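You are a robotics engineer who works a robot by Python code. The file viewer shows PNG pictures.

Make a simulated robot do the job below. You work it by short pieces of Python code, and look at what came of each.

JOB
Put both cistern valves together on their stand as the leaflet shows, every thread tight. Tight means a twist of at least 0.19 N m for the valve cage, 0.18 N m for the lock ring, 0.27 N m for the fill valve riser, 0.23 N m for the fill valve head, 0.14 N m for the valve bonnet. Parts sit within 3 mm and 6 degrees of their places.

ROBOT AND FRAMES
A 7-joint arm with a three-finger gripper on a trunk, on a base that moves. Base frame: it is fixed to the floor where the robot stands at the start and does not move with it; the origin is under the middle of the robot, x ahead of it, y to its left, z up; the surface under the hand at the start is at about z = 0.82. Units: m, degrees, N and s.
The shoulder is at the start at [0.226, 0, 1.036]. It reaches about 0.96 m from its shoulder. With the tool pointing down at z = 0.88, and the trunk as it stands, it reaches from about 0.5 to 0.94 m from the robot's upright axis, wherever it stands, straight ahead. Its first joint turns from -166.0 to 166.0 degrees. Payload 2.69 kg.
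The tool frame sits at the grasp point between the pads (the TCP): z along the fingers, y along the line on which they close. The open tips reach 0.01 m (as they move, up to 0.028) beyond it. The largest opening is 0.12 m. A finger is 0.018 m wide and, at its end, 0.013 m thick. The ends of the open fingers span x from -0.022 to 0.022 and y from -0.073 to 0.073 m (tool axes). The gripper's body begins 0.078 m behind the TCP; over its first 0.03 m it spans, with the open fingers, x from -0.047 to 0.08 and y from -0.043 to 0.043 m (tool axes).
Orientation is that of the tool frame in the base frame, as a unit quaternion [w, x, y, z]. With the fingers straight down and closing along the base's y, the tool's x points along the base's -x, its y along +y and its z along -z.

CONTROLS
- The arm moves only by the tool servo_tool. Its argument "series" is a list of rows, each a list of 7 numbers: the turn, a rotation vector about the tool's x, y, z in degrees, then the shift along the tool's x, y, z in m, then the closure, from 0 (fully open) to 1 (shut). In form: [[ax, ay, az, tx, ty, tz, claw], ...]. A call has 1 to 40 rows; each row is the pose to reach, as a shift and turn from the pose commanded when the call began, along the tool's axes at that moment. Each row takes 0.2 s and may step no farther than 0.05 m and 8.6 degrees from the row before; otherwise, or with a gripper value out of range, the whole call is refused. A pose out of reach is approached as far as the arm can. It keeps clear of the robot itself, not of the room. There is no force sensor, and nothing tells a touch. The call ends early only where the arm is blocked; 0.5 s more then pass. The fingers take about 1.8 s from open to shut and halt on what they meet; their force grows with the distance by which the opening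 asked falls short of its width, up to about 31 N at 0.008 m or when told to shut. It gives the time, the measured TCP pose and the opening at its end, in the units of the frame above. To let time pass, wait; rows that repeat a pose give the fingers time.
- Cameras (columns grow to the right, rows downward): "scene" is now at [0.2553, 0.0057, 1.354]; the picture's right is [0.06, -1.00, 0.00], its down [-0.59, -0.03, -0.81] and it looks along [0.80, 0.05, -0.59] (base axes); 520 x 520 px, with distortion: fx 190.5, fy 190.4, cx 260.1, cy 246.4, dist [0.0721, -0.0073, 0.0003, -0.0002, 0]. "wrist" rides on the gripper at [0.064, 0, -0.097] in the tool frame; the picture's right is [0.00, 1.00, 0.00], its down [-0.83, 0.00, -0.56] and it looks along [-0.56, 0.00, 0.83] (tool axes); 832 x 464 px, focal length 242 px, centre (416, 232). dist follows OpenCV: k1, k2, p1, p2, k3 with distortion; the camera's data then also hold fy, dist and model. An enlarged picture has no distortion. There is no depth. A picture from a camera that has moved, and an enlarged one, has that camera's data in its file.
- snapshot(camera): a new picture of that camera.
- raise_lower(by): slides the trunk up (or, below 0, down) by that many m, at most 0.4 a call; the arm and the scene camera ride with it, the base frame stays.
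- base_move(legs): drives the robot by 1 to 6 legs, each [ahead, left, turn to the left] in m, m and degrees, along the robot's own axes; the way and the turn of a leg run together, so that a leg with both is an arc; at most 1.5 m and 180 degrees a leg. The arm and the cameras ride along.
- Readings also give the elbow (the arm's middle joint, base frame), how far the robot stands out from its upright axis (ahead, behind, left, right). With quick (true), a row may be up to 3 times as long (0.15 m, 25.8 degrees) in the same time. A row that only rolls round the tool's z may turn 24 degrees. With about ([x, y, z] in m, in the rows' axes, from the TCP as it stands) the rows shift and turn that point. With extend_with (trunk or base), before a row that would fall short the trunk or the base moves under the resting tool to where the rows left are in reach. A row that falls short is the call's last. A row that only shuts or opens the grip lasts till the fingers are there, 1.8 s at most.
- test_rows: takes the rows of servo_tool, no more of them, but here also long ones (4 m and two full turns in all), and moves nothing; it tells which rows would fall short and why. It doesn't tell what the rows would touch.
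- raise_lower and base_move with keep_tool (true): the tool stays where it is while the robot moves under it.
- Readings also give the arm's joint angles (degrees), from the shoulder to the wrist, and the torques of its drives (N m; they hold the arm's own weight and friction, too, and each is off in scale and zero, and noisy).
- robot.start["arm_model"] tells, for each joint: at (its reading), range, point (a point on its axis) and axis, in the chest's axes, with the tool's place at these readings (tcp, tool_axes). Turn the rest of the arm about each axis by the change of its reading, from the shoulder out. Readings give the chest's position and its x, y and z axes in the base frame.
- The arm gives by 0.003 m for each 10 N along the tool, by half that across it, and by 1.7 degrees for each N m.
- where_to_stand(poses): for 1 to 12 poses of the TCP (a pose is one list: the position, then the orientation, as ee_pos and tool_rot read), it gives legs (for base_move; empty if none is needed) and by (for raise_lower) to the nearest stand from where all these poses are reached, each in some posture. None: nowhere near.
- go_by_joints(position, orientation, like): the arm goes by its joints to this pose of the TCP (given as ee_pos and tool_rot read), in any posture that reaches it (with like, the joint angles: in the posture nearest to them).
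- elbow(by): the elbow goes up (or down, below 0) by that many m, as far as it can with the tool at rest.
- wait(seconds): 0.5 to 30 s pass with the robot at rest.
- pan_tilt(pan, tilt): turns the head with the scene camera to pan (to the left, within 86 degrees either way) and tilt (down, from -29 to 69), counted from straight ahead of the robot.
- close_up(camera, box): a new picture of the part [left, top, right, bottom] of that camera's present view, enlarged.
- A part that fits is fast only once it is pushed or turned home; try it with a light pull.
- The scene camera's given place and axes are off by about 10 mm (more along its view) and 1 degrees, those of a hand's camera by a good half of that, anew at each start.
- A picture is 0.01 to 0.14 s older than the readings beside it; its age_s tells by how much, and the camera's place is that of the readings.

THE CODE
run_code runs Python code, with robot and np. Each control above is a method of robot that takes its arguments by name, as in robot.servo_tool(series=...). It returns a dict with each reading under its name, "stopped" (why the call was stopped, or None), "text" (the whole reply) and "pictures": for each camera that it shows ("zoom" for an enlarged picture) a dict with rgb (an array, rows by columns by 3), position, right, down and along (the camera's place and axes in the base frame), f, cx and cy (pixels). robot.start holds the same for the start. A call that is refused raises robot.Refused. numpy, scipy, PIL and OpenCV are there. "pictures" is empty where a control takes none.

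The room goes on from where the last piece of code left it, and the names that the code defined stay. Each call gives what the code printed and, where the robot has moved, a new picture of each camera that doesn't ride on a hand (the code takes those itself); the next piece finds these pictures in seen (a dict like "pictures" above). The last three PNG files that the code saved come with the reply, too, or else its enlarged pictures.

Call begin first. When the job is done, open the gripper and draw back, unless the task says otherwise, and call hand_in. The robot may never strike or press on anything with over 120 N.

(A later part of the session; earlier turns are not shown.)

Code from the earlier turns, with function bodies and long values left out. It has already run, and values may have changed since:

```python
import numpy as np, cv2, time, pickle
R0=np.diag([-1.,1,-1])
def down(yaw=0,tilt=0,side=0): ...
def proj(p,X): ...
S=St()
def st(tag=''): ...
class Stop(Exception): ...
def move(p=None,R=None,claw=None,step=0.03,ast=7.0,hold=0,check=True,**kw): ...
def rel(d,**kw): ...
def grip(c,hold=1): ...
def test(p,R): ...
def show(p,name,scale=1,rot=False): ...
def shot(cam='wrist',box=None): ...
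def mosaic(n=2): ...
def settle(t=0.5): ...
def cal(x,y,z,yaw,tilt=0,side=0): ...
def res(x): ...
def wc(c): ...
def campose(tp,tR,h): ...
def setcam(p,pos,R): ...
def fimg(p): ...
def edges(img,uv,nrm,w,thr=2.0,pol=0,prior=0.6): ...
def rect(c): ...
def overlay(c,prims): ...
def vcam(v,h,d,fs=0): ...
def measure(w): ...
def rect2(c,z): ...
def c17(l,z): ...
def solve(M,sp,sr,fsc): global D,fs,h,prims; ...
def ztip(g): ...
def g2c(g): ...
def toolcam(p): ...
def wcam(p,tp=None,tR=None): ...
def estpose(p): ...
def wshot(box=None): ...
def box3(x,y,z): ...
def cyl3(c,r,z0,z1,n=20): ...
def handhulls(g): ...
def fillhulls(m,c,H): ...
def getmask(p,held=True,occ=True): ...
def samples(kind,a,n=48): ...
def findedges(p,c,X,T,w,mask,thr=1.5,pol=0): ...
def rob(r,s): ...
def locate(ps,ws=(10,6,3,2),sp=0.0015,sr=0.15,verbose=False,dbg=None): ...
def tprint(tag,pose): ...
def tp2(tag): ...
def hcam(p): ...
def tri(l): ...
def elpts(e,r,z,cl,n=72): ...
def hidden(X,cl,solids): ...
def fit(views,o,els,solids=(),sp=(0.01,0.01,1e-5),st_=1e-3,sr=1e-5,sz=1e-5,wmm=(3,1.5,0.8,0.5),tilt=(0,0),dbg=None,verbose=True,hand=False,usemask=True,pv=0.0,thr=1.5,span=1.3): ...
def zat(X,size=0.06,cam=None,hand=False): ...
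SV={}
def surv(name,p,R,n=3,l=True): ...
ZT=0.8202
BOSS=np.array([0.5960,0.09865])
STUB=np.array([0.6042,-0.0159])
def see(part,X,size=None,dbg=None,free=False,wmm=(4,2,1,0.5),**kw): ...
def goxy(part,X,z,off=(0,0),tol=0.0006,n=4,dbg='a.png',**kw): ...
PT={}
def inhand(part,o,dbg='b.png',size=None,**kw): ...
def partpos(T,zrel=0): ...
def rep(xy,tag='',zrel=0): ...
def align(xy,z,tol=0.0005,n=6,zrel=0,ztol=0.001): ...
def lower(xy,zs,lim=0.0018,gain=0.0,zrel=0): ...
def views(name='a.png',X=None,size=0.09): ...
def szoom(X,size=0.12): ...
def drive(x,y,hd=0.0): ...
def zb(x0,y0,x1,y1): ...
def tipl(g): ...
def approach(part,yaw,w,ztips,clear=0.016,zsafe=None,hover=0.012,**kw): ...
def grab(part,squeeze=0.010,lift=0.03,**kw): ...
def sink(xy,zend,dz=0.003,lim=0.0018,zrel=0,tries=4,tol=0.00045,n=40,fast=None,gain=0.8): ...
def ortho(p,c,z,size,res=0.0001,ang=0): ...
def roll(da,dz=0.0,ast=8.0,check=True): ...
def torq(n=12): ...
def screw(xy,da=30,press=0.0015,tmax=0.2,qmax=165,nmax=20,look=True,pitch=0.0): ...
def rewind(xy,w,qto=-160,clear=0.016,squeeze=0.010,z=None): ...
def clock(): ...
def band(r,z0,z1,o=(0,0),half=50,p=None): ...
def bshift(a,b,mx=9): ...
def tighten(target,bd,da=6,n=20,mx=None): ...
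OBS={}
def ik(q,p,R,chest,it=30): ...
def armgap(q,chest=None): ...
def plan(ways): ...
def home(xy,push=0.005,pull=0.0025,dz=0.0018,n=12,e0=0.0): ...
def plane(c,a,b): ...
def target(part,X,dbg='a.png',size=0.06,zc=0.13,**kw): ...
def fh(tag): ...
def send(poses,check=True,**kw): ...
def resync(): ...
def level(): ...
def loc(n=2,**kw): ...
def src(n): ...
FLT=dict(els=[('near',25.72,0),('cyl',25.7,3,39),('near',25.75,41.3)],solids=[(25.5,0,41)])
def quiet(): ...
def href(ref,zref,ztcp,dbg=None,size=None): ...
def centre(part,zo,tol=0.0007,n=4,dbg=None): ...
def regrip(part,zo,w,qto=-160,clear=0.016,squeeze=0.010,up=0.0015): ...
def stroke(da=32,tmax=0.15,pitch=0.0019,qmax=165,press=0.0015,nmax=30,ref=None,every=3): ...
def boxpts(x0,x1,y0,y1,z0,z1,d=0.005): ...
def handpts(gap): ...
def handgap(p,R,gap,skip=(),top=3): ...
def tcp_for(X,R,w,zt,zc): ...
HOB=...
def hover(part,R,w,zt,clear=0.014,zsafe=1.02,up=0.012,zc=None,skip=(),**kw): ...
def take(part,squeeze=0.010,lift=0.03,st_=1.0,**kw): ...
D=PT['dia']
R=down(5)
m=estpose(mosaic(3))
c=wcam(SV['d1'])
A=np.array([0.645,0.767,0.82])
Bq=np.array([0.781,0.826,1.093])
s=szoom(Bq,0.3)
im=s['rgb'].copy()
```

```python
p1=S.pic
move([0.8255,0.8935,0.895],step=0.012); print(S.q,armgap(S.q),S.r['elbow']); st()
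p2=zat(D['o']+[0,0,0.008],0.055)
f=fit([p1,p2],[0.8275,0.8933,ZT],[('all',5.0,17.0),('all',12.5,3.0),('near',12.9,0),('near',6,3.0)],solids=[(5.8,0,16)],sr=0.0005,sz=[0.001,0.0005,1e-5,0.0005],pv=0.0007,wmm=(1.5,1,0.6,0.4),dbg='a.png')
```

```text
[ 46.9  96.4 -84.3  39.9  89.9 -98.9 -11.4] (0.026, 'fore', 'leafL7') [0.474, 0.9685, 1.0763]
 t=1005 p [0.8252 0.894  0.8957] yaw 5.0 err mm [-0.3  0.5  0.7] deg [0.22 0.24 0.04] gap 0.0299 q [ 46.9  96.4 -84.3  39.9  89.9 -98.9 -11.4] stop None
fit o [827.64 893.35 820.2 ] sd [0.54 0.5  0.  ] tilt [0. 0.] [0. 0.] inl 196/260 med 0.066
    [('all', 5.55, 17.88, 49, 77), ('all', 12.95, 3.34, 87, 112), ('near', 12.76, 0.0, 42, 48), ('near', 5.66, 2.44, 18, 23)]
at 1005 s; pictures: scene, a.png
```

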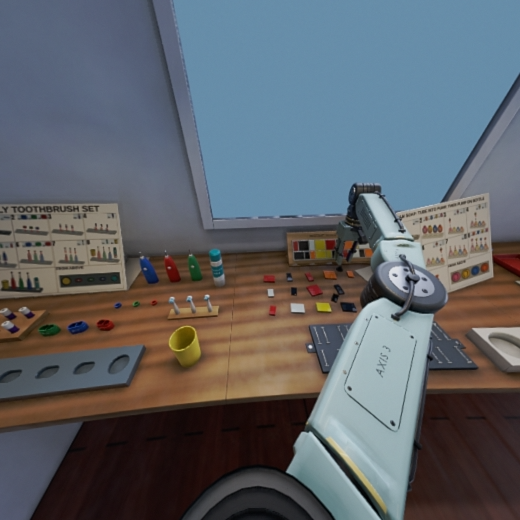

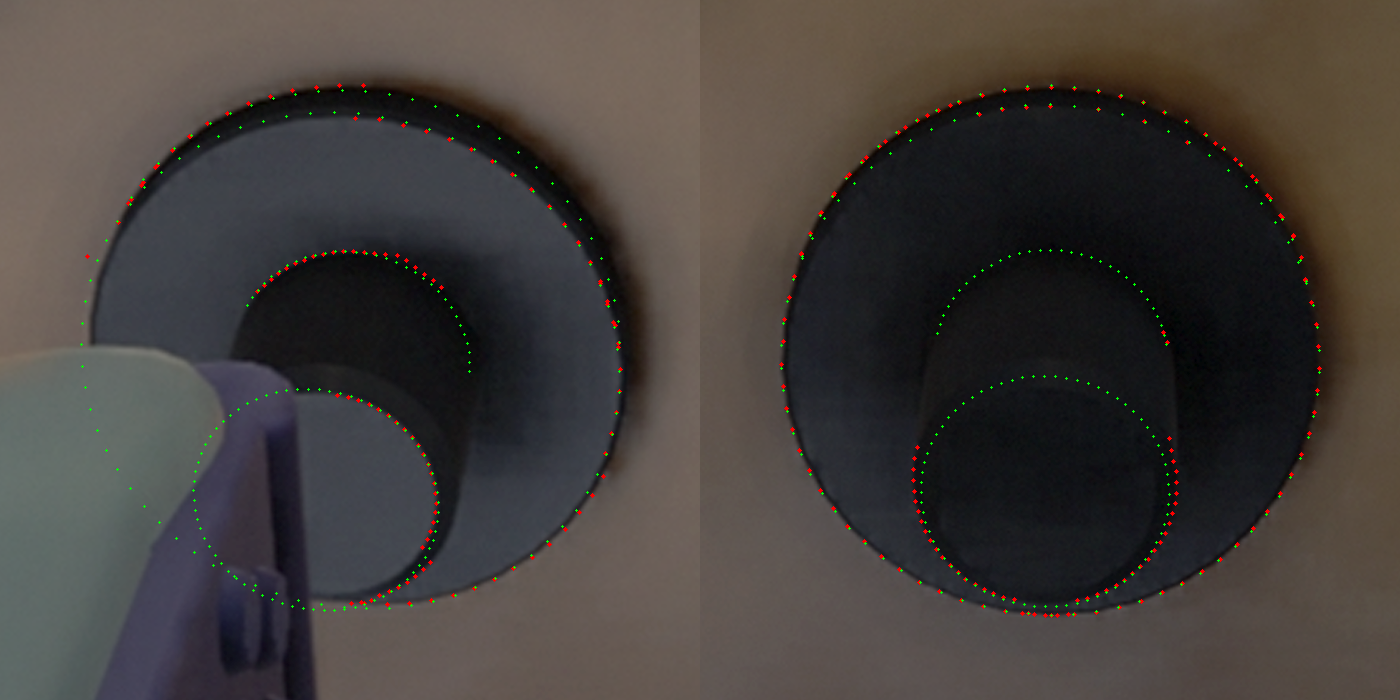

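```python
D['o']=np.array([0.8276,0.8934,ZT]); D['els']=[('far',5.9,16.2),('near',12.85,0.0),('far',12.87,2.65)]; D['solids']=[(5.7,0,16)]
print([round(tipl(g),4) for g in (0.005,0.01,0.02,0.03)])
grip(g2c(0.026))
D.update(zh=0.880,zg=ZT+0.0096+tipl(0.0105),off=np.zeros(2),w=0.0105)
D['o']=goxy(D,D['o'],0.880,tol=0.0009,n=3,wmm=(2,1,0.6,0.4))
print(armgap(S.q))
f=take(D,squeeze=0.0105,st_=1.5,wmm=(2,1,0.6,0.4))
views('c.png',S.p-[0,0,0.03],0.06)
```

```text
[np.float64(0.0264), np.float64(0.027), np.float64(0.0279), np.float64(0.0284)]
fit o [827.64 893.61 820.2 ] sd [0.04 0.02 0.  ] tilt [0. 0.] [0. 0.] inl 105/105 med 0.019
    [('far', 5.93, 16.2, 36, 36), ('near', 12.99, 0.0, 29, 29), ('far', 12.98, 2.65, 40, 40)]
  offset mm [  2.57   0.18 -15.3 ]
fit o [827.66 892.83 820.2 ] sd [0.04 0.02 0.  ] tilt [0. 0.] [0. 0.] inl 97/100 med 0.030
    [('far', 5.98, 16.2, 33, 36), ('near', 13.06, 0.0, 24, 24), ('far', 13.0, 2.65, 40, 40)]
  offset mm [ 0.04 -0.73 -0.07]
(0.023, 'fore', 'leafL7')
fit o [827.65 893.5  820.2 ] sd [0.05 0.02 0.  ] tilt [0. 0.] [0. 0.] inl 80/82 med 0.016
    [('far', 5.96, 16.2, 38, 38), ('near', 12.9, 0.0, 21, 21), ('far', 13.03, 2.65, 21, 23)]
  offset mm [-0.53  0.15  0.06]
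expected in hand [ -0.3    0.16 -36.63] [-0.06 -0.34]
gap 0.0104
 t=1010 p [0.8291 0.8947 0.8877] yaw 4.9 err mm [1.  1.  0.4] deg [ 0.22  0.24 -0.07] gap 0.0104 q [ 45.9  95.8 -85.   38.3  89.7 -98.  -12. ] stop None
fit o [ -0.35   0.9  -35.08] sd [0.15 0.1  0.35] tilt [ 0.83 -1.69] [0.51 0.43] inl 37/39 med 0.008
    [('far', 5.9, 16.2, 20, 20), ('near', 12.85, 0.0, 15, 15), ('far', 12.87, 2.65, 2, 4)]
at 1010 s; pictures: scene, a.png, b.png, c.png
```

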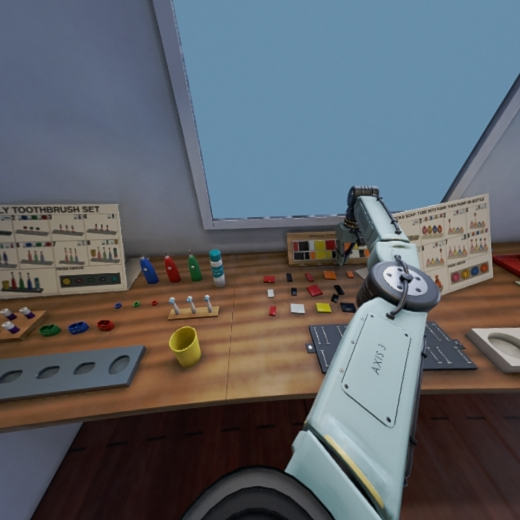

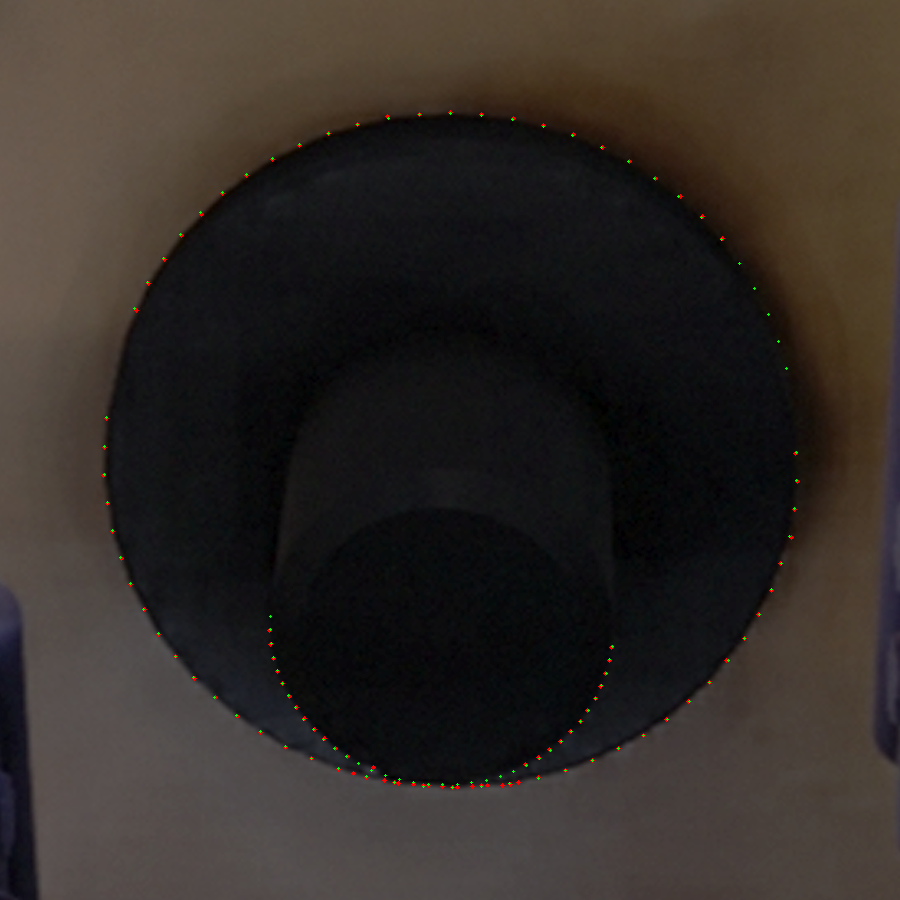

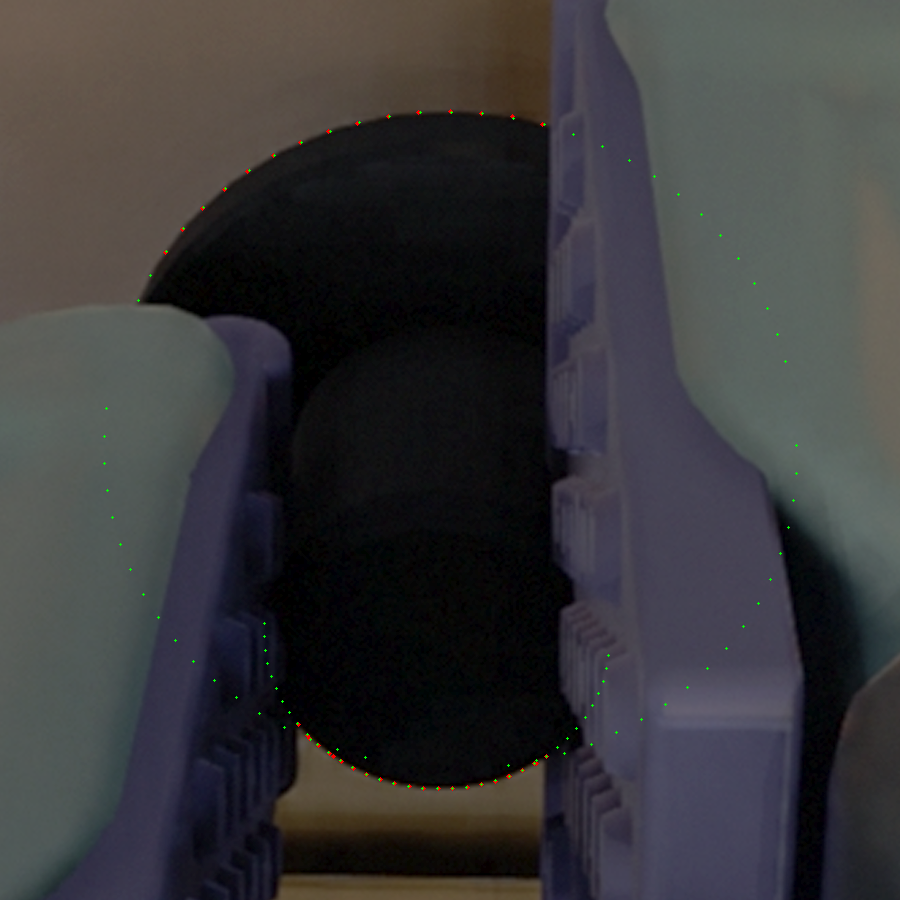

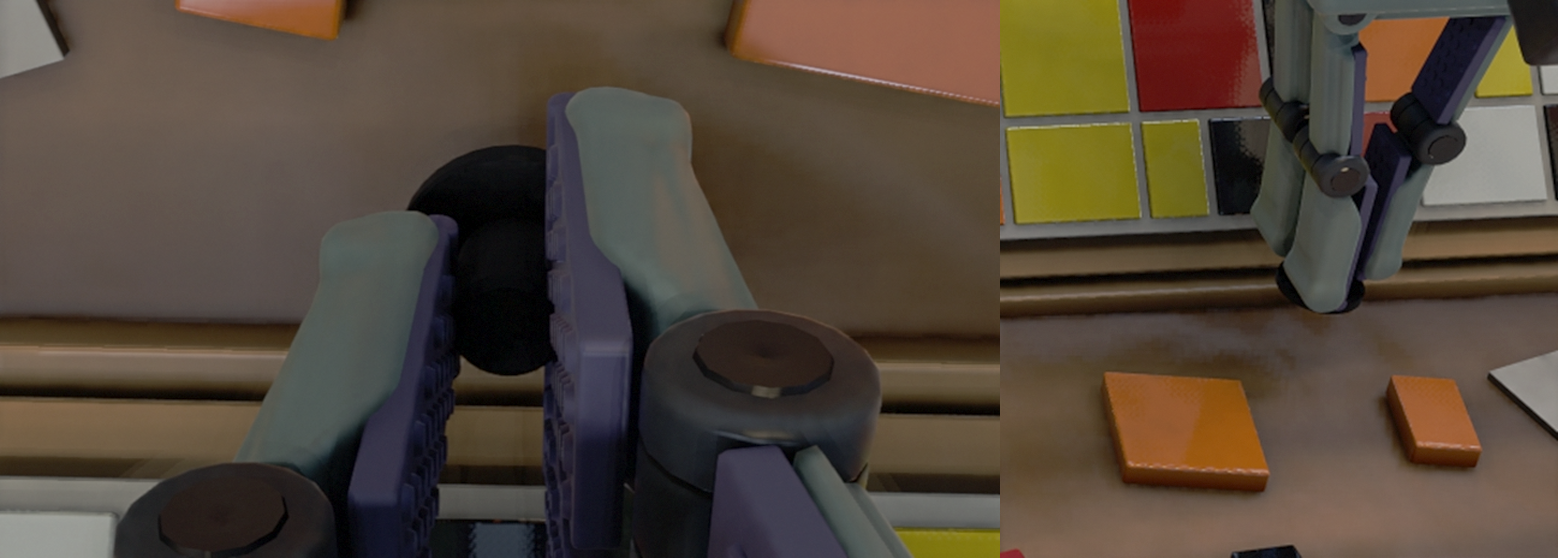

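```python
move([0.80,0.915,0.93],step=0.012); move([0.74,0.95,0.99]); move([0.66,1.05,1.06]); move([0.55,1.23,1.085],down(4))
print(S.r['elbow'])
drive(0.0,0.06,0)
D['els']=[('far',5.97,16.2),('near',12.97,0.0),('far',13.0,2.65)]
f=inhand(D,[0,0.0008,-0.0364],st_=0.7,sp=(0.002,0.002,0.0006),wmm=(2,1,0.6,0.4))
```

```text
[0.3685, 0.9393, 1.2183]
base [0.0145, 0.0556, 1.4] stop None tcp [0.5847 0.0949 1.0881] yaw 4.9 [0.622, 0.306, 0.306, 0.336]
fit o [  0.32   0.86 -36.46] sd [0.13 0.09 0.31] tilt [ 0.61 -1.01] [0.44 0.39] inl 36/37 med 0.014
    [('far', 5.97, 16.2, 19, 19), ('near', 12.97, 0.0, 15, 15), ('far', 13.0, 2.65, 2, 3)]
at 1026 s; pictures: scene, b.png
```

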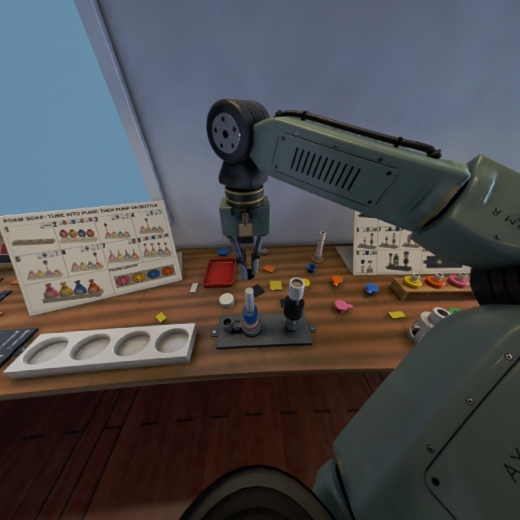

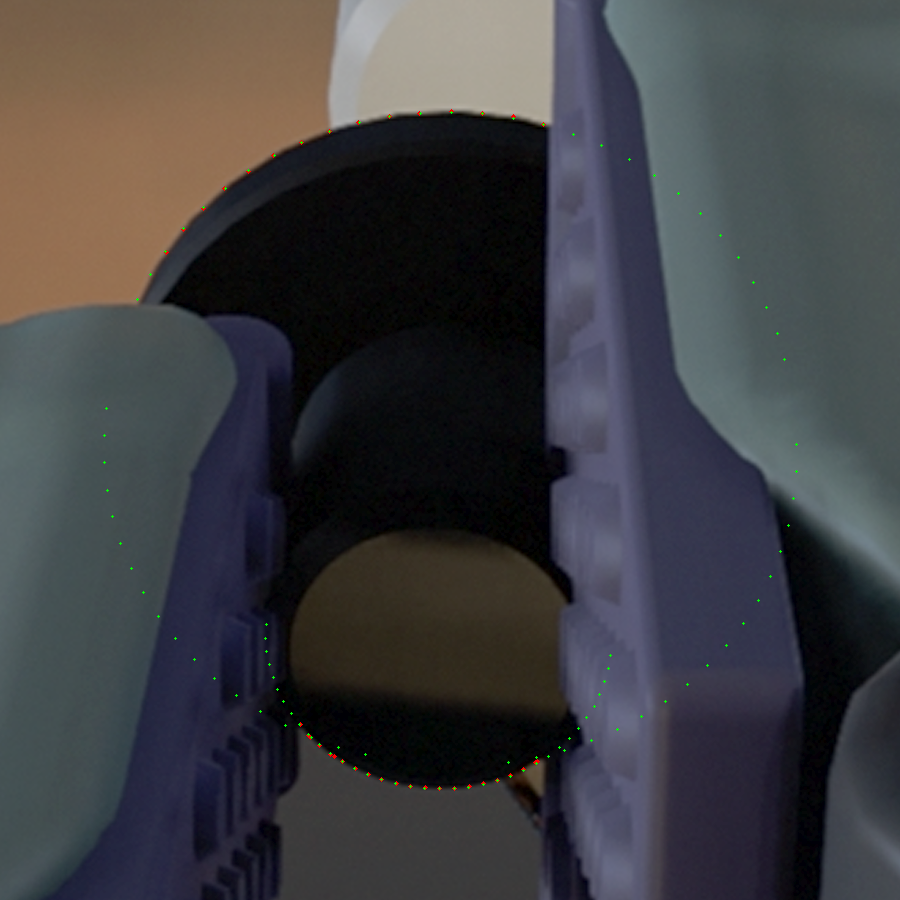

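```python
code='''
def tfit(ref,X,dbg=None,sp=0.003,wmm=(3,1.5,0.8,0.5),size=None,verbose=False):
    "a fixed part, measured in the hand frame; X: its origin in the floor frame. Gives the TCP's true place (S.T)"
    p0=estpose(wshot()) if False else None
    R=S.cR; guess=S.cp+S.eo; o=R0@R.T@(np.array(X)-guess); ax=R0@R.T@[0,0,1]; tl=(-np.degrees(ax[1]),np.degrees(ax[0]))
    zs=[z for e in ref['els'] for z in e[2:]]; rad=max(e[1] for e in ref['els'])*1e-3; zc=(min(zs)+max(zs))/2e3
    p=zat(o+ax*zc,size or max(2*rad+0.02,(max(zs)-min(zs))*0.6e-3+2*rad),hand=True); S.pic=p
    f=fit([(p,hcam(p))],o,ref['els'],ref.get('solids',()),sp=(sp,sp,sp),tilt=tl,st_=0.1,wmm=wmm,dbg=dbg,verbose=verbose,thr=1.0)
    S.T=(np.array(X)-R@R0@f['o'],R); S.eo=S.T[0]-S.cp; S.info=dict(inl=f['inl'],n=f['n'],sd=np.round(f['sd'][:3]*1e3,2)); return S.T
_loc0=globals().get('_loc0',loc)
def loc(n=2,**kw):
    if getattr(S,'ref',None): return tfit(*S.ref,**kw)
    T=_loc0(n,**kw); S.eo=T[0]-S.cp; return T
'''
open('lib23.py','w').write(code); exec(code)
S.ref=None; S.ho=np.array([0.0002,0.00085,-0.0364]); S.ht=np.array([0.2,-0.3])
move([STUB[0]+0.004,STUB[1],1.09],down(4)); settle(); resync(); rep(STUB)
HX=np.array([0.6045,-0.0155,0.9704])
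HD=dict(els=[('far',17.72,41.63),('near',17.72,0.0),('all',13.33,41.17)],solids=[(17.7,0,40)])
S.ref=(HD,HX); T=loc(dbg='a.png',verbose=True); rep(HX[:2])
```

```text
part off mm [5.42 0.15] z 1051.75 lean [-0.08  0.01] | true-cmd [ 1.4  0.2 -0.7] tau [13.8   7.42 -4.77 -0.02] gap 0.0104 inl 72/73 [0.18 0.16 0.16]
fit o [  -3.79    1.78 -116.51] sd [0.07 0.05 0.31] tilt [ 0.17 -0.16] [0.07 0.06] inl 71/77 med 0.024
    [('far', 17.72, 41.63, 9, 11), ('near', 17.72, 0.0, 23, 26), ('all', 13.33, 41.17, 39, 40)]
 part off mm [ 4.35 -0.32] z 1050.49 lean [-0.07  0.01] | true-cmd [ 0.6  0.1 -2. ] tau [13.8   7.42 -4.77 -0.02] gap 0.0104 inl 71/77 [0.07 0.05 0.31]
at 1027 s; pictures: scene, a.png
```

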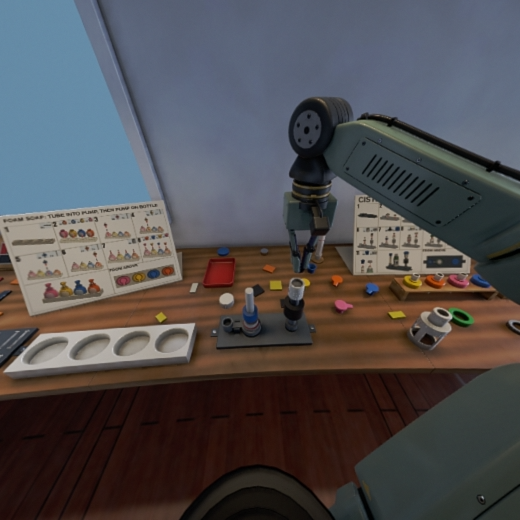

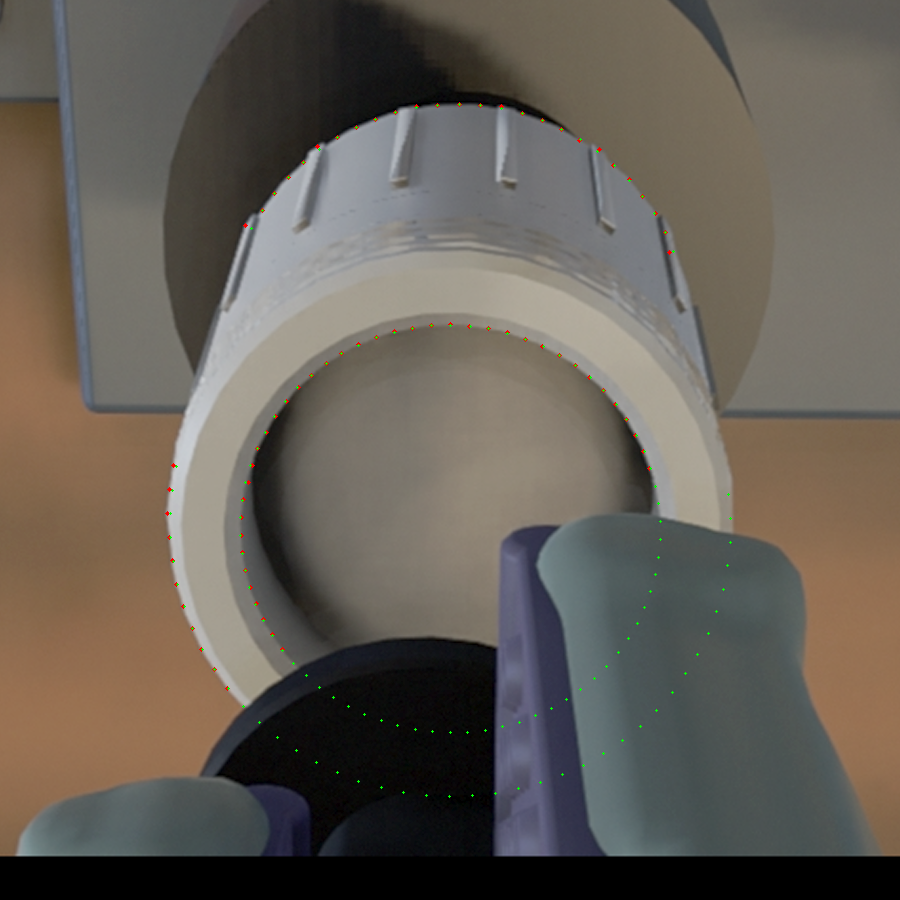

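```python
align(HX[:2],1.030,tol=0.0008,n=3)
align(HX[:2],1.0175,tol=0.0004,n=6)
T=loc(dbg='a.png',verbose=True)
T0=_loc0(); print('plate',np.round((T0[0]-T[0])*1e3,2)); S.T=T
views('b.png',np.r_[STUB,1.012],0.06)
```

```text
align part off mm [ 4.35 -0.32] z 1050.50 lean [-0.07  0.01] | true-cmd [ 0.6  0.1 -2. ] tau [13.8   7.42 -4.77 -0.02] gap 0.0104 inl 71/77 [0.07 0.05 0.31]
align part off mm [0.73 0.58] z 1029.33 lean [-0.07  0.01] | true-cmd [ 1.3  0.7 -2.7] tau [12.93  8.73 -4.61 -0.09] gap 0.0104 inl 47/52 [0.14 0.05 0.54]
align part off mm [0.68 0.61] z 1030.43 lean [-0.07  0.01] | true-cmd [ 2.   1.3 -2.2] tau [14.15  7.47 -5.02  0.07] gap 0.0104 inl 49/52 [0.13 0.05 0.51]
align part off mm [0.68 0.61] z 1030.45 lean [-0.07  0.01] | true-cmd [ 2.   1.3 -2.2] tau [14.15  7.47 -5.02  0.07] gap 0.0104 inl 50/53 [0.13 0.05 0.51]
align part off mm [-0.68  1.38] z 1018.18 lean [-0.07  0.01] | true-cmd [ 1.3  2.7 -1.5] tau [13.78  7.77 -4.65  0.05] gap 0.0104 inl 43/45 [0.16 0.05 0.6 ]
align part off mm [ 0.4  -0.45] z 1017.93 lean [-0.07  0.01] | true-cmd [ 1.7  2.3 -1.1] tau [13.19  7.3  -4.59  0.01] gap 0.01 inl 39/41 [0.16 0.05 0.61]
align part off mm [-1.76 -0.32] z 1022.84 lean [-0.07  0.01] | true-cmd [-0.1  2.   3.8] tau [13.43  7.79 -4.39  0.06] gap 0.01 inl 30/42 [0.21 0.07 0.75]
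align part off mm [-0.61  0.9 ] z 1018.33 lean [-0.07  0.01] | true-cmd [-0.4  3.   3.6] tau [13.48  8.19 -4.26 -0.04] gap 0.01 inl 32/45 [0.19 0.06 0.68]
align part off mm [ 0.76 -0.51] z 1016.71 lean [-0.07  0.01] | true-cmd [0.5 2.3 2.6] tau [13.57  7.72 -4.71 -0.06] gap 0.01 inl 32/42 [0.19 0.06 0.69]
fit o [ -0.37   1.59 -82.6 ] sd [0.19 0.06 0.68] tilt [ 0.33 -0.33] [0.09 0.09] inl 33/42 med 0.081
    [('far', 17.72, 41.63, 0, 1), ('near', 17.72, 0.0, 21, 26), ('all', 13.33, 41.17, 12, 15)]
plate [ 1.59 -0.03 -3.05]
at 1032 s; pictures: scene, a.png, b.png
```

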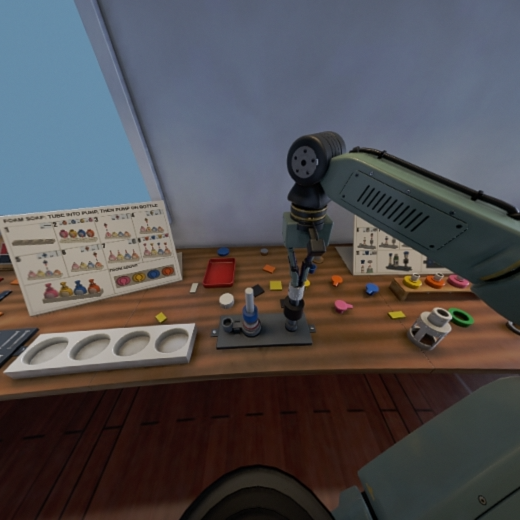

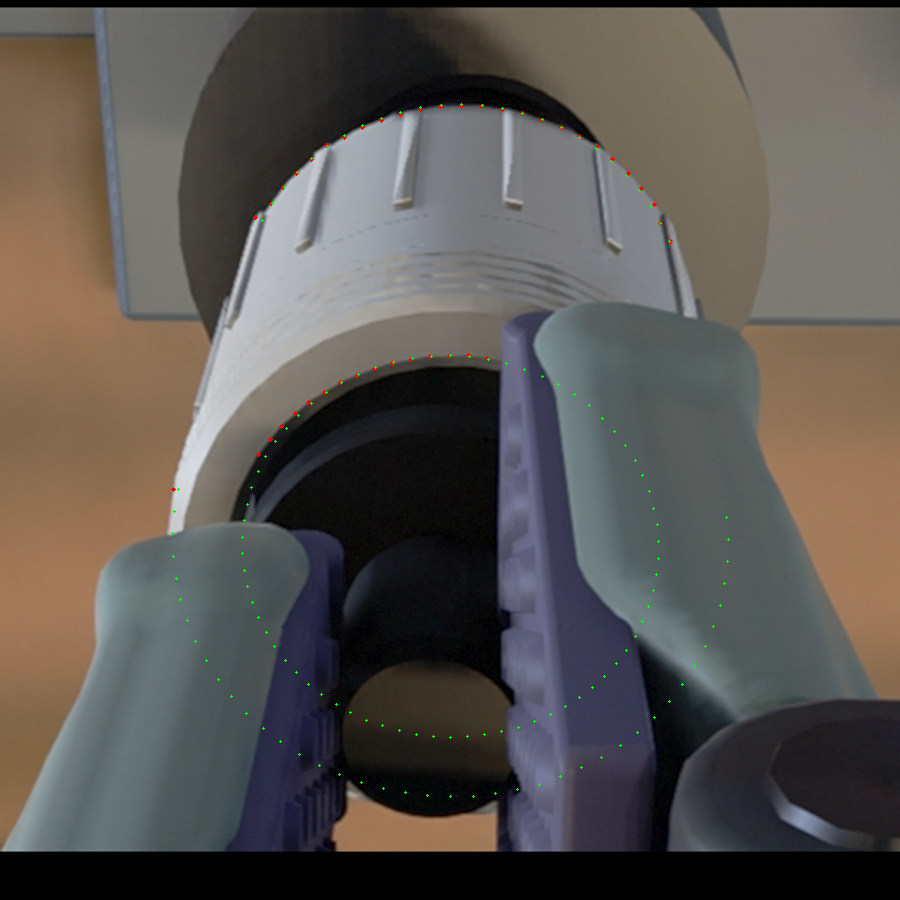

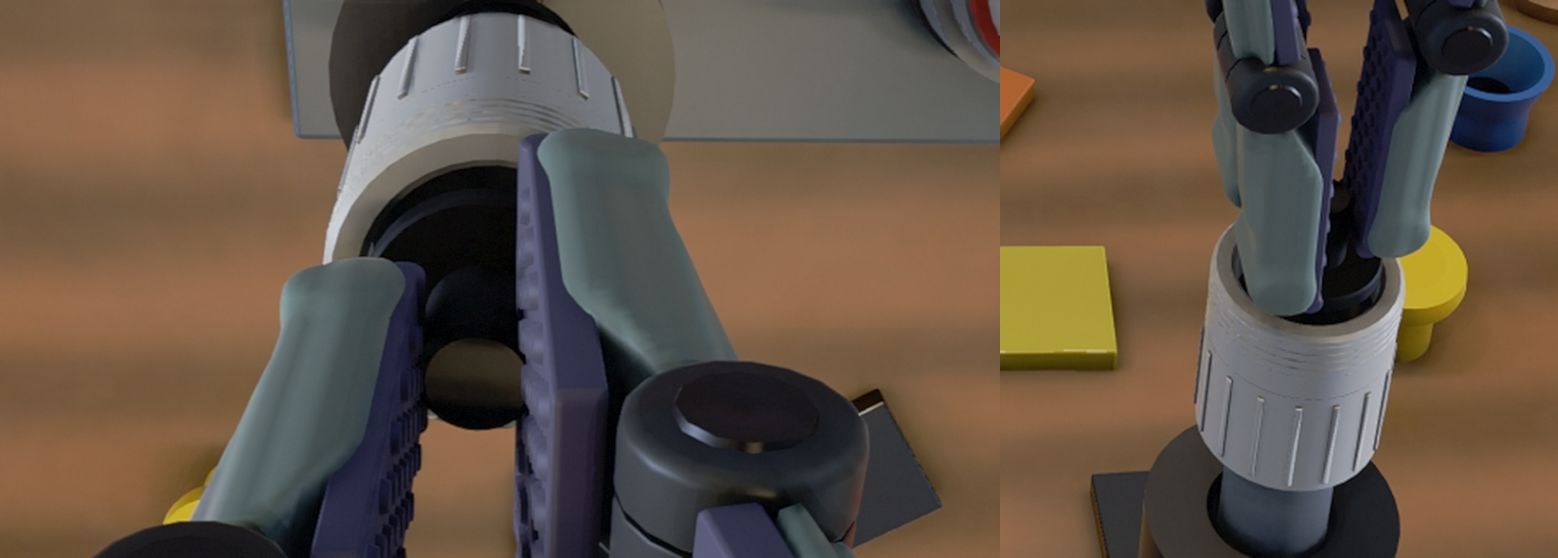

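```python
rel([0,0,0.03],step=0.006); settle()
f=inhand(D,S.ho,st_=0.7,sp=(0.002,0.002,0.0006),wmm=(2,1,0.6,0.4),dbg=None)
S.ref=None; T=loc(); print('plate',T[0])
S.ref=(HD,HX); T=loc(dbg='a.png',verbose=True); print('head',T[0]); Th=T[0].copy()
FX=np.array([0.6045,-0.0155,0.902]); S.ref=(FLT,FX); T=loc(dbg='b.png',verbose=True); print('float',T[0])
FX=FX+(Th-T[0]); print('FX',FX); S.ref=(FLT,FX)
```

```text
fit o [  0.33   0.86 -36.55] sd [0.13 0.09 0.31] tilt [ 0.6 -1. ] [0.45 0.39] inl 34/36 med 0.015
    [('far', 5.97, 16.2, 18, 18), ('near', 12.97, 0.0, 15, 15), ('far', 13.0, 2.65, 1, 3)]
plate [ 0.6071 -0.016   1.0801]
fit o [  -1.44    1.3  -108.16] sd [0.1  0.05 0.4 ] tilt [ 0.14 -0.2 ] [0.07 0.07] inl 61/66 med 0.025
    [('far', 17.72, 41.63, 7, 9), ('near', 17.72, 0.0, 23, 26), ('all', 13.33, 41.17, 31, 31)]
head [ 0.6064 -0.0163  1.0786]
fit o [  -1.28    2.05 -176.56] sd [0.06 0.03 0.45] tilt [ 0.12 -0.2 ] [0.06 0.05] inl 74/76 med 0.035
    [('near', 25.72, 0.0, 22, 22), ('cyl', 25.7, 3.0, 30, 32), ('near', 25.75, 41.3, 22, 22)]
float [ 0.6066 -0.0167  1.0786]
FX [ 0.6044 -0.015   0.902 ]
at 1034 s; pictures: scene, a.png, b.png
```

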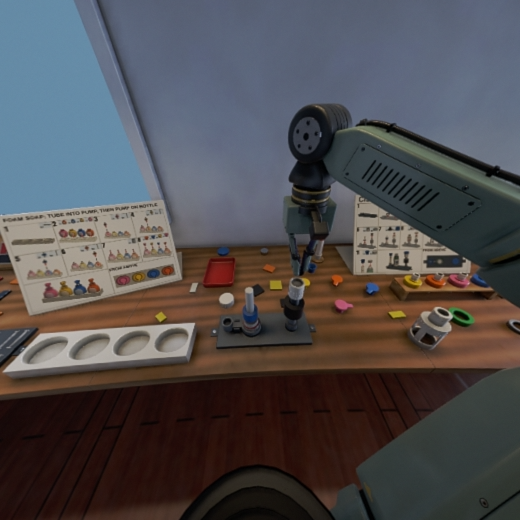

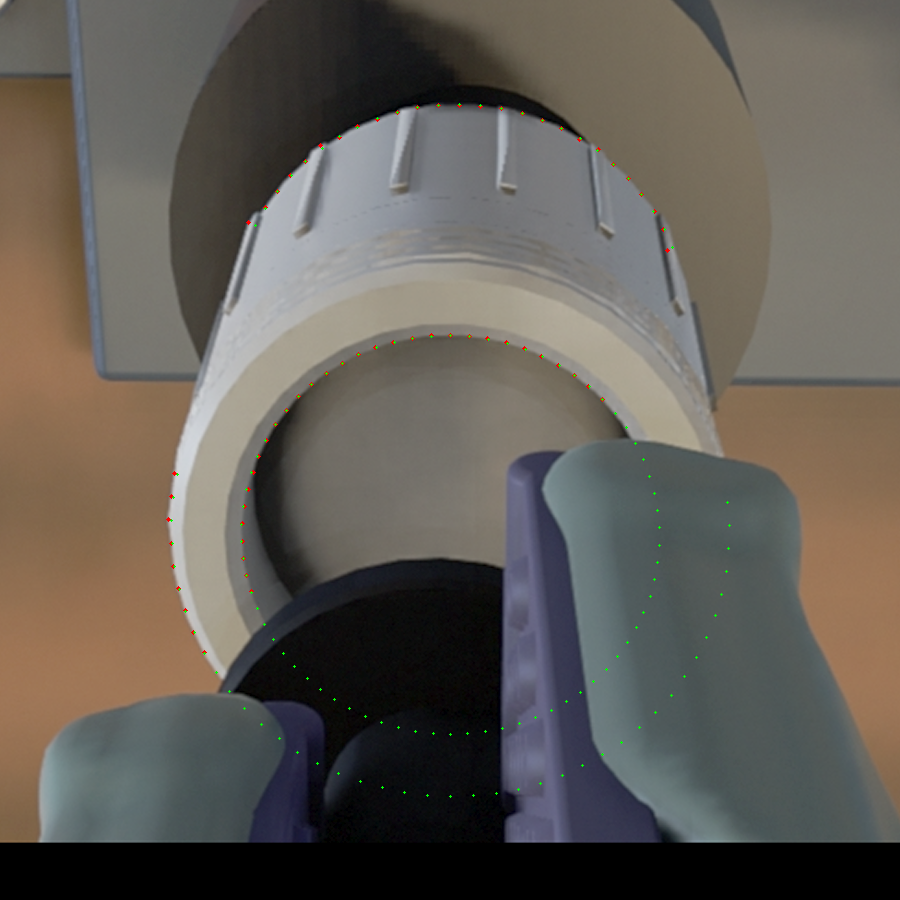

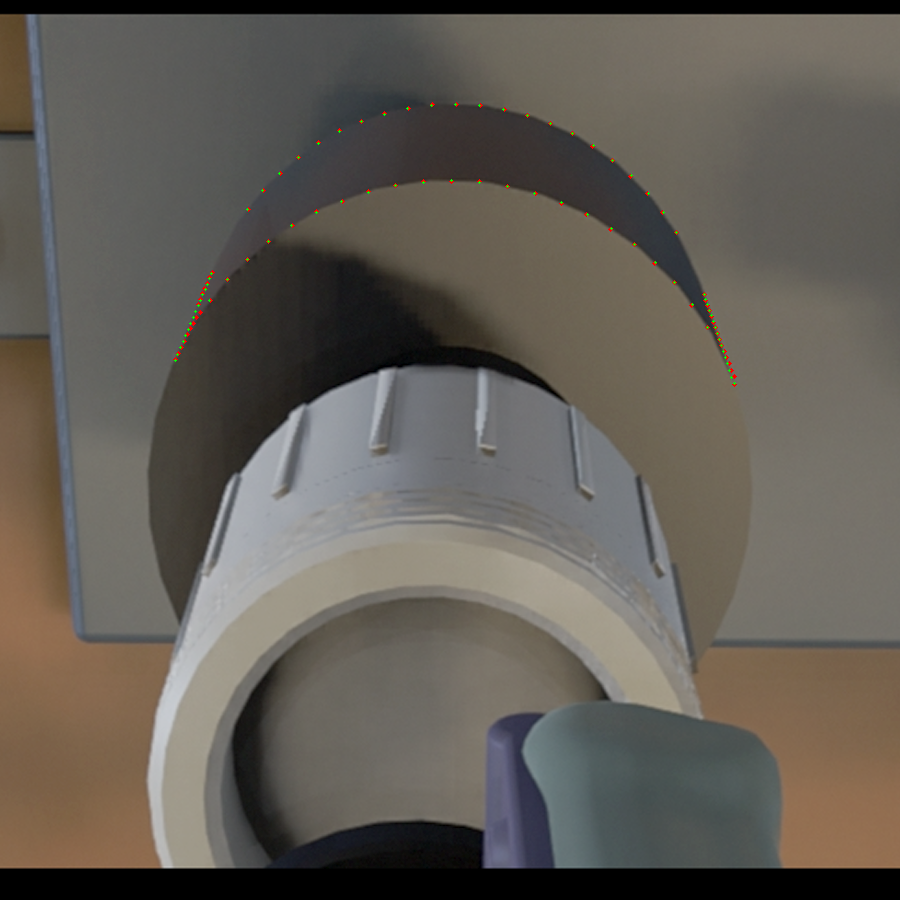

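```python
S.ho=np.array([0.0002,0.00085,-0.0364]); S.ht=np.array([0.2,-0.3])
align(HX[:2],1.0160,tol=0.0004,n=6)
ok=sink(HX[:2],1.0025,dz=0.002,lim=0.0013,tries=2,tol=0.0004); print(ok)
views('b.png',np.r_[STUB,1.012],0.06)
```

```text
align part off mm [ 1.93 -0.04] z 1042.24 lean [-0.07  0.01] | true-cmd [ 1.7  2.8 -1.9] tau [13.95  7.28 -4.7   0.04] gap 0.01 inl 72/75 [0.06 0.03 0.45]
align part off mm [ 0.6  -0.14] z 1015.01 lean [-0.07  0.01] | true-cmd [ 2.3  2.6 -2.8] tau [13.18  7.69 -4.74  0.02] gap 0.01 inl 72/75 [0.05 0.03 0.35]
align part off mm [-0.44  0.74] z 1016.76 lean [-0.07  0.01] | true-cmd [ 1.9  3.4 -2.1] tau [13.71  7.38 -4.8  -0.02] gap 0.01 inl 70/75 [0.05 0.03 0.35]
align part off mm [-0.07 -0.69] z 1016.40 lean [-0.07  0.01] | true-cmd [ 1.9  2.5 -1.8] tau [13.32  8.16 -4.23 -0.11] gap 0.01 inl 69/75 [0.05 0.03 0.35]
align part off mm [-0.04  0.08] z 1016.48 lean [-0.07  0.01] | true-cmd [ 1.8  2.8 -1.8] tau [14.21  7.28 -4.38  0.11] gap 0.01 inl 70/76 [0.05 0.03 0.35]
to 1014.5 part off mm [-0.11  0.32] z 1014.95 lean [-0.07  0.01] | true-cmd [ 1.8  3.  -1.3] tau [13.24  7.92 -4.27  0.05] gap 0.01 inl 71/76 [0.05 0.03 0.35]
to 1012.5 part off mm [-0.15 -0.67] z 1013.07 lean [-0.07  0.01] | true-cmd [ 1.7  2.  -1.2] tau [13.51  7.55 -4.54  0.04] gap 0.01 inl 70/77 [0.06 0.03 0.38]
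to 1010.5 part off mm [-0.22  0.29] z 1011.36 lean [-0.07  0.01] | true-cmd [ 1.7  2.4 -0.9] tau [13.86  8.2  -4.87  0.  ] gap 0.01 inl 71/78 [0.06 0.03 0.38]
to 1008.5 part off mm [-0.02  0.23] z 1010.36 lean [-0.07  0.01] | true-cmd [1.9 2.4 0.1] tau [13.75  7.64 -4.09 -0.03] gap 0.01 inl 70/76 [0.05 0.03 0.34]
to 1010.1 part off mm [-0.13  0.21] z 1011.46 lean [-0.07  0.01] | true-cmd [ 1.7  2.6 -0.4] tau [14.64  7.74 -4.17  0.01] gap 0.01 inl 70/77 [0.06 0.03 0.38]
to 1011.2 part off mm [-0.09 -0.69] z 1012.48 lean [-0.07  0.01] | true-cmd [ 1.7  1.9 -0.4] tau [13.89  7.82 -4.28 -0.07] gap 0.01 inl 69/77 [0.06 0.03 0.39]
  held up at 1012.5
False
at 1040 s; pictures: scene, b.png
```

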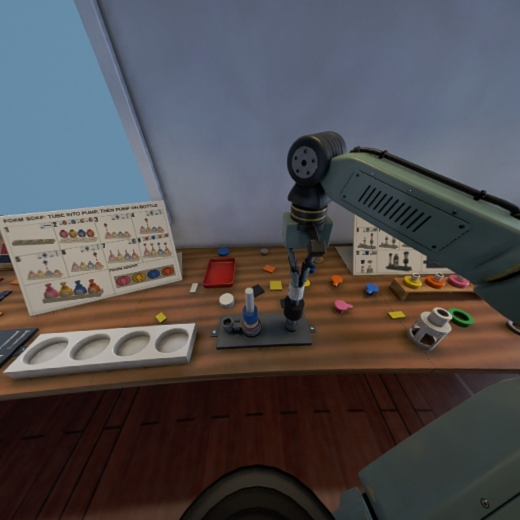

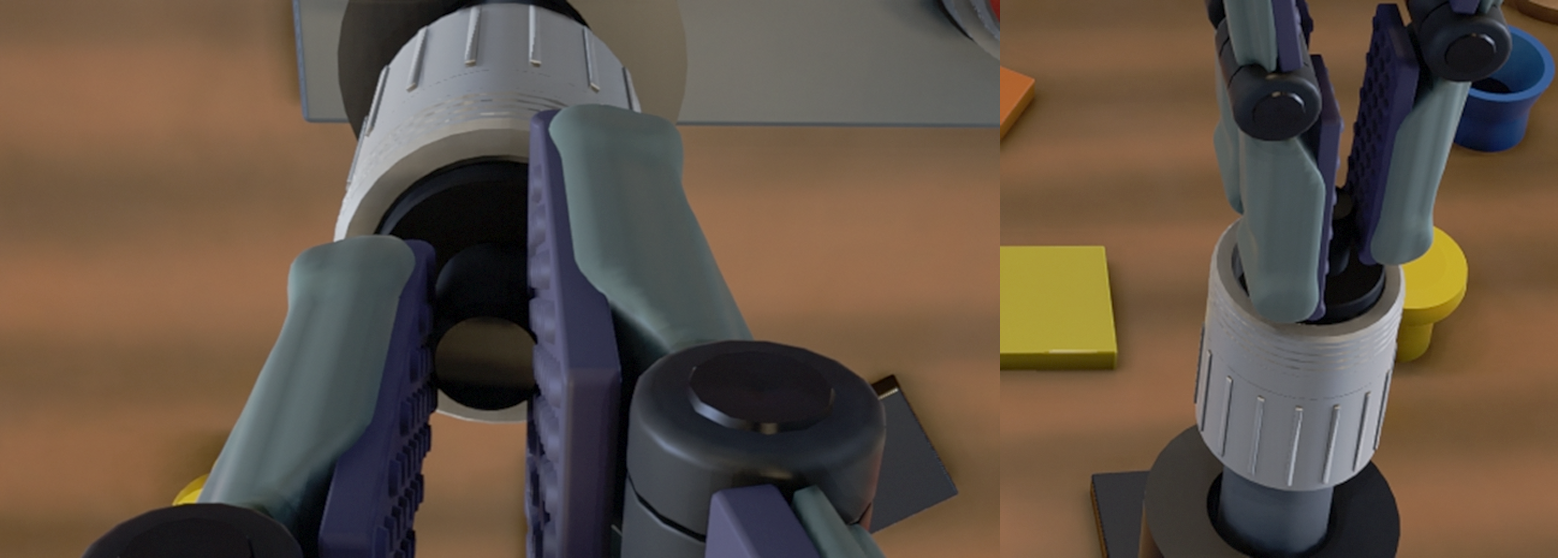

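```python
rep(HX[:2])
ok=sink(HX[:2],1.0020,dz=0.002,lim=0.0028,tries=1,tol=0.0004); print(ok)
views('b.png',np.r_[STUB,1.012],0.06)
```

```text
part off mm [-0.07 -0.7 ] z 1012.45 lean [-0.07  0.01] | true-cmd [ 1.7  1.9 -0.5] tau [13.89  7.82 -4.28 -0.07] gap 0.01 inl 70/77 [0.06 0.03 0.39]
to 1010.4 part off mm [-0.02  0.18] z 1010.36 lean [-0.07  0.01] | true-cmd [ 1.7  2.2 -0.6] tau [13.78  7.61 -4.68 -0.09] gap 0.01 inl 72/78 [0.05 0.03 0.34]
to 1008.4 part off mm [0.06 0.24] z 1010.20 lean [-0.07  0.01] | true-cmd [1.8 2.3 1.3] tau [12.69  6.17 -3.25  0.07] gap 0.01 inl 70/76 [0.05 0.03 0.34]
to 1006.4 part off mm [0.21 0.05] z 1004.90 lean [-0.07  0.01] | true-cmd [ 1.9  2.1 -2. ] tau [13.72  8.49 -4.71 -0.02] gap 0.01 inl 70/77 [0.05 0.03 0.34]
to 1004.4 part off mm [ 0.21 -0.01] z 1002.85 lean [-0.07  0.01] | true-cmd [ 1.9  2.  -2.1] tau [13.5   7.63 -3.81  0.05] gap 0.01 inl 71/78 [0.05 0.03 0.33]
to 1002.4 part off mm [0.35 0.21] z 1002.28 lean [-0.07  0.01] | true-cmd [ 2.1  2.2 -0.6] tau [13.35  6.92 -4.25 -0.09] gap 0.01 inl 72/77 [0.05 0.03 0.33]
to 1002.0 part off mm [0.37 0.28] z 1002.23 lean [-0.07  0.01] | true-cmd [ 2.1  2.3 -0.2] tau [13.4   7.1  -2.69 -0.04] gap 0.01 inl 72/77 [0.05 0.03 0.33]
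True
at 1043 s; pictures: scene, b.png
```

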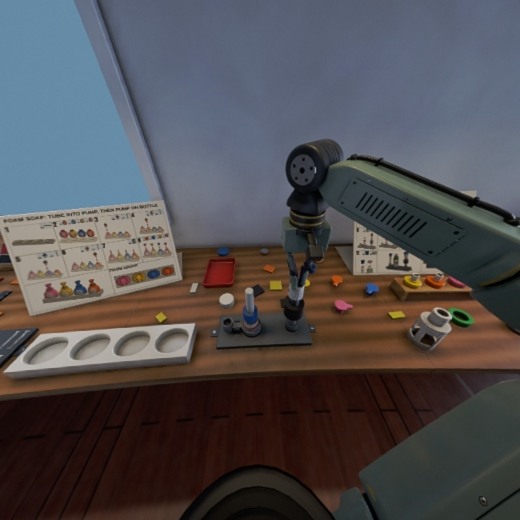

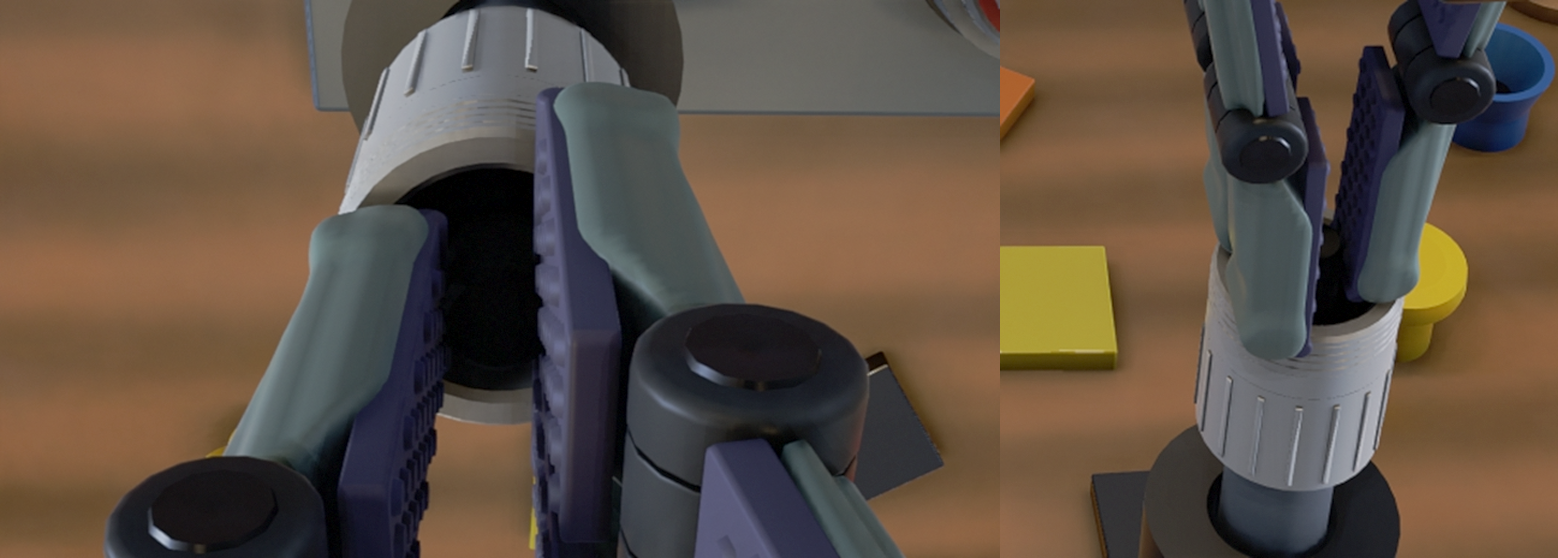

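```python
rel([0,0,0.0015]); rep(HX[:2],'eased')
send([(S.cp+[0,0,0.0008],S.cR,g2c(0.016)),(S.cp+[0,0,0.0015],S.cR,g2c(0.024)),(S.cp+[0,0,0.003],S.cR,g2c(0.03))]); S.held=[]
rel([0,0,0.02],step=0.008); grip(g2c(0.06)); settle()
S.ref=(HD,HX); T=loc(verbose=True); p=S.pic; p['ep'],p['eR']=T
f=fit([p],HX+[0,0,0.0325],[('all',5.0,17.0),('far',12.7,3.0)],solids=[(5.8,0,16)],sp=(0.0003,0.0003,0.003),wmm=(2,1,0.6,0.4),dbg='a.png',thr=0.7)
views('b.png',np.r_[STUB,1.012],0.06)
```

```text
eased part off mm [0.57 0.14] z 1002.17 lean [-0.07  0.01] | true-cmd [ 2.3  2.2 -1.8] tau [14.18  7.83 -3.56  0.08] gap 0.01 inl 75/78 [0.05 0.03 0.33]
fit o [  1.23   0.03 -92.52] sd [0.05 0.04 0.11] tilt [ 0.1  -0.28] [0.07 0.06] inl 136/140 med 0.024
    [('far', 17.72, 41.63, 39, 41), ('near', 17.72, 0.0, 25, 27), ('all', 13.33, 41.17, 72, 72)]
fit o [ 604.73  -15.   1001.9 ] sd [0.18 0.02 0.36] tilt [0. 0.] [0. 0.] inl 79/88 med 0.036
    [('all', 5.0, 17.0, 53, 53), ('far', 12.7, 3.0, 26, 35)]
at 1047 s; pictures: scene, a.png, b.png
```

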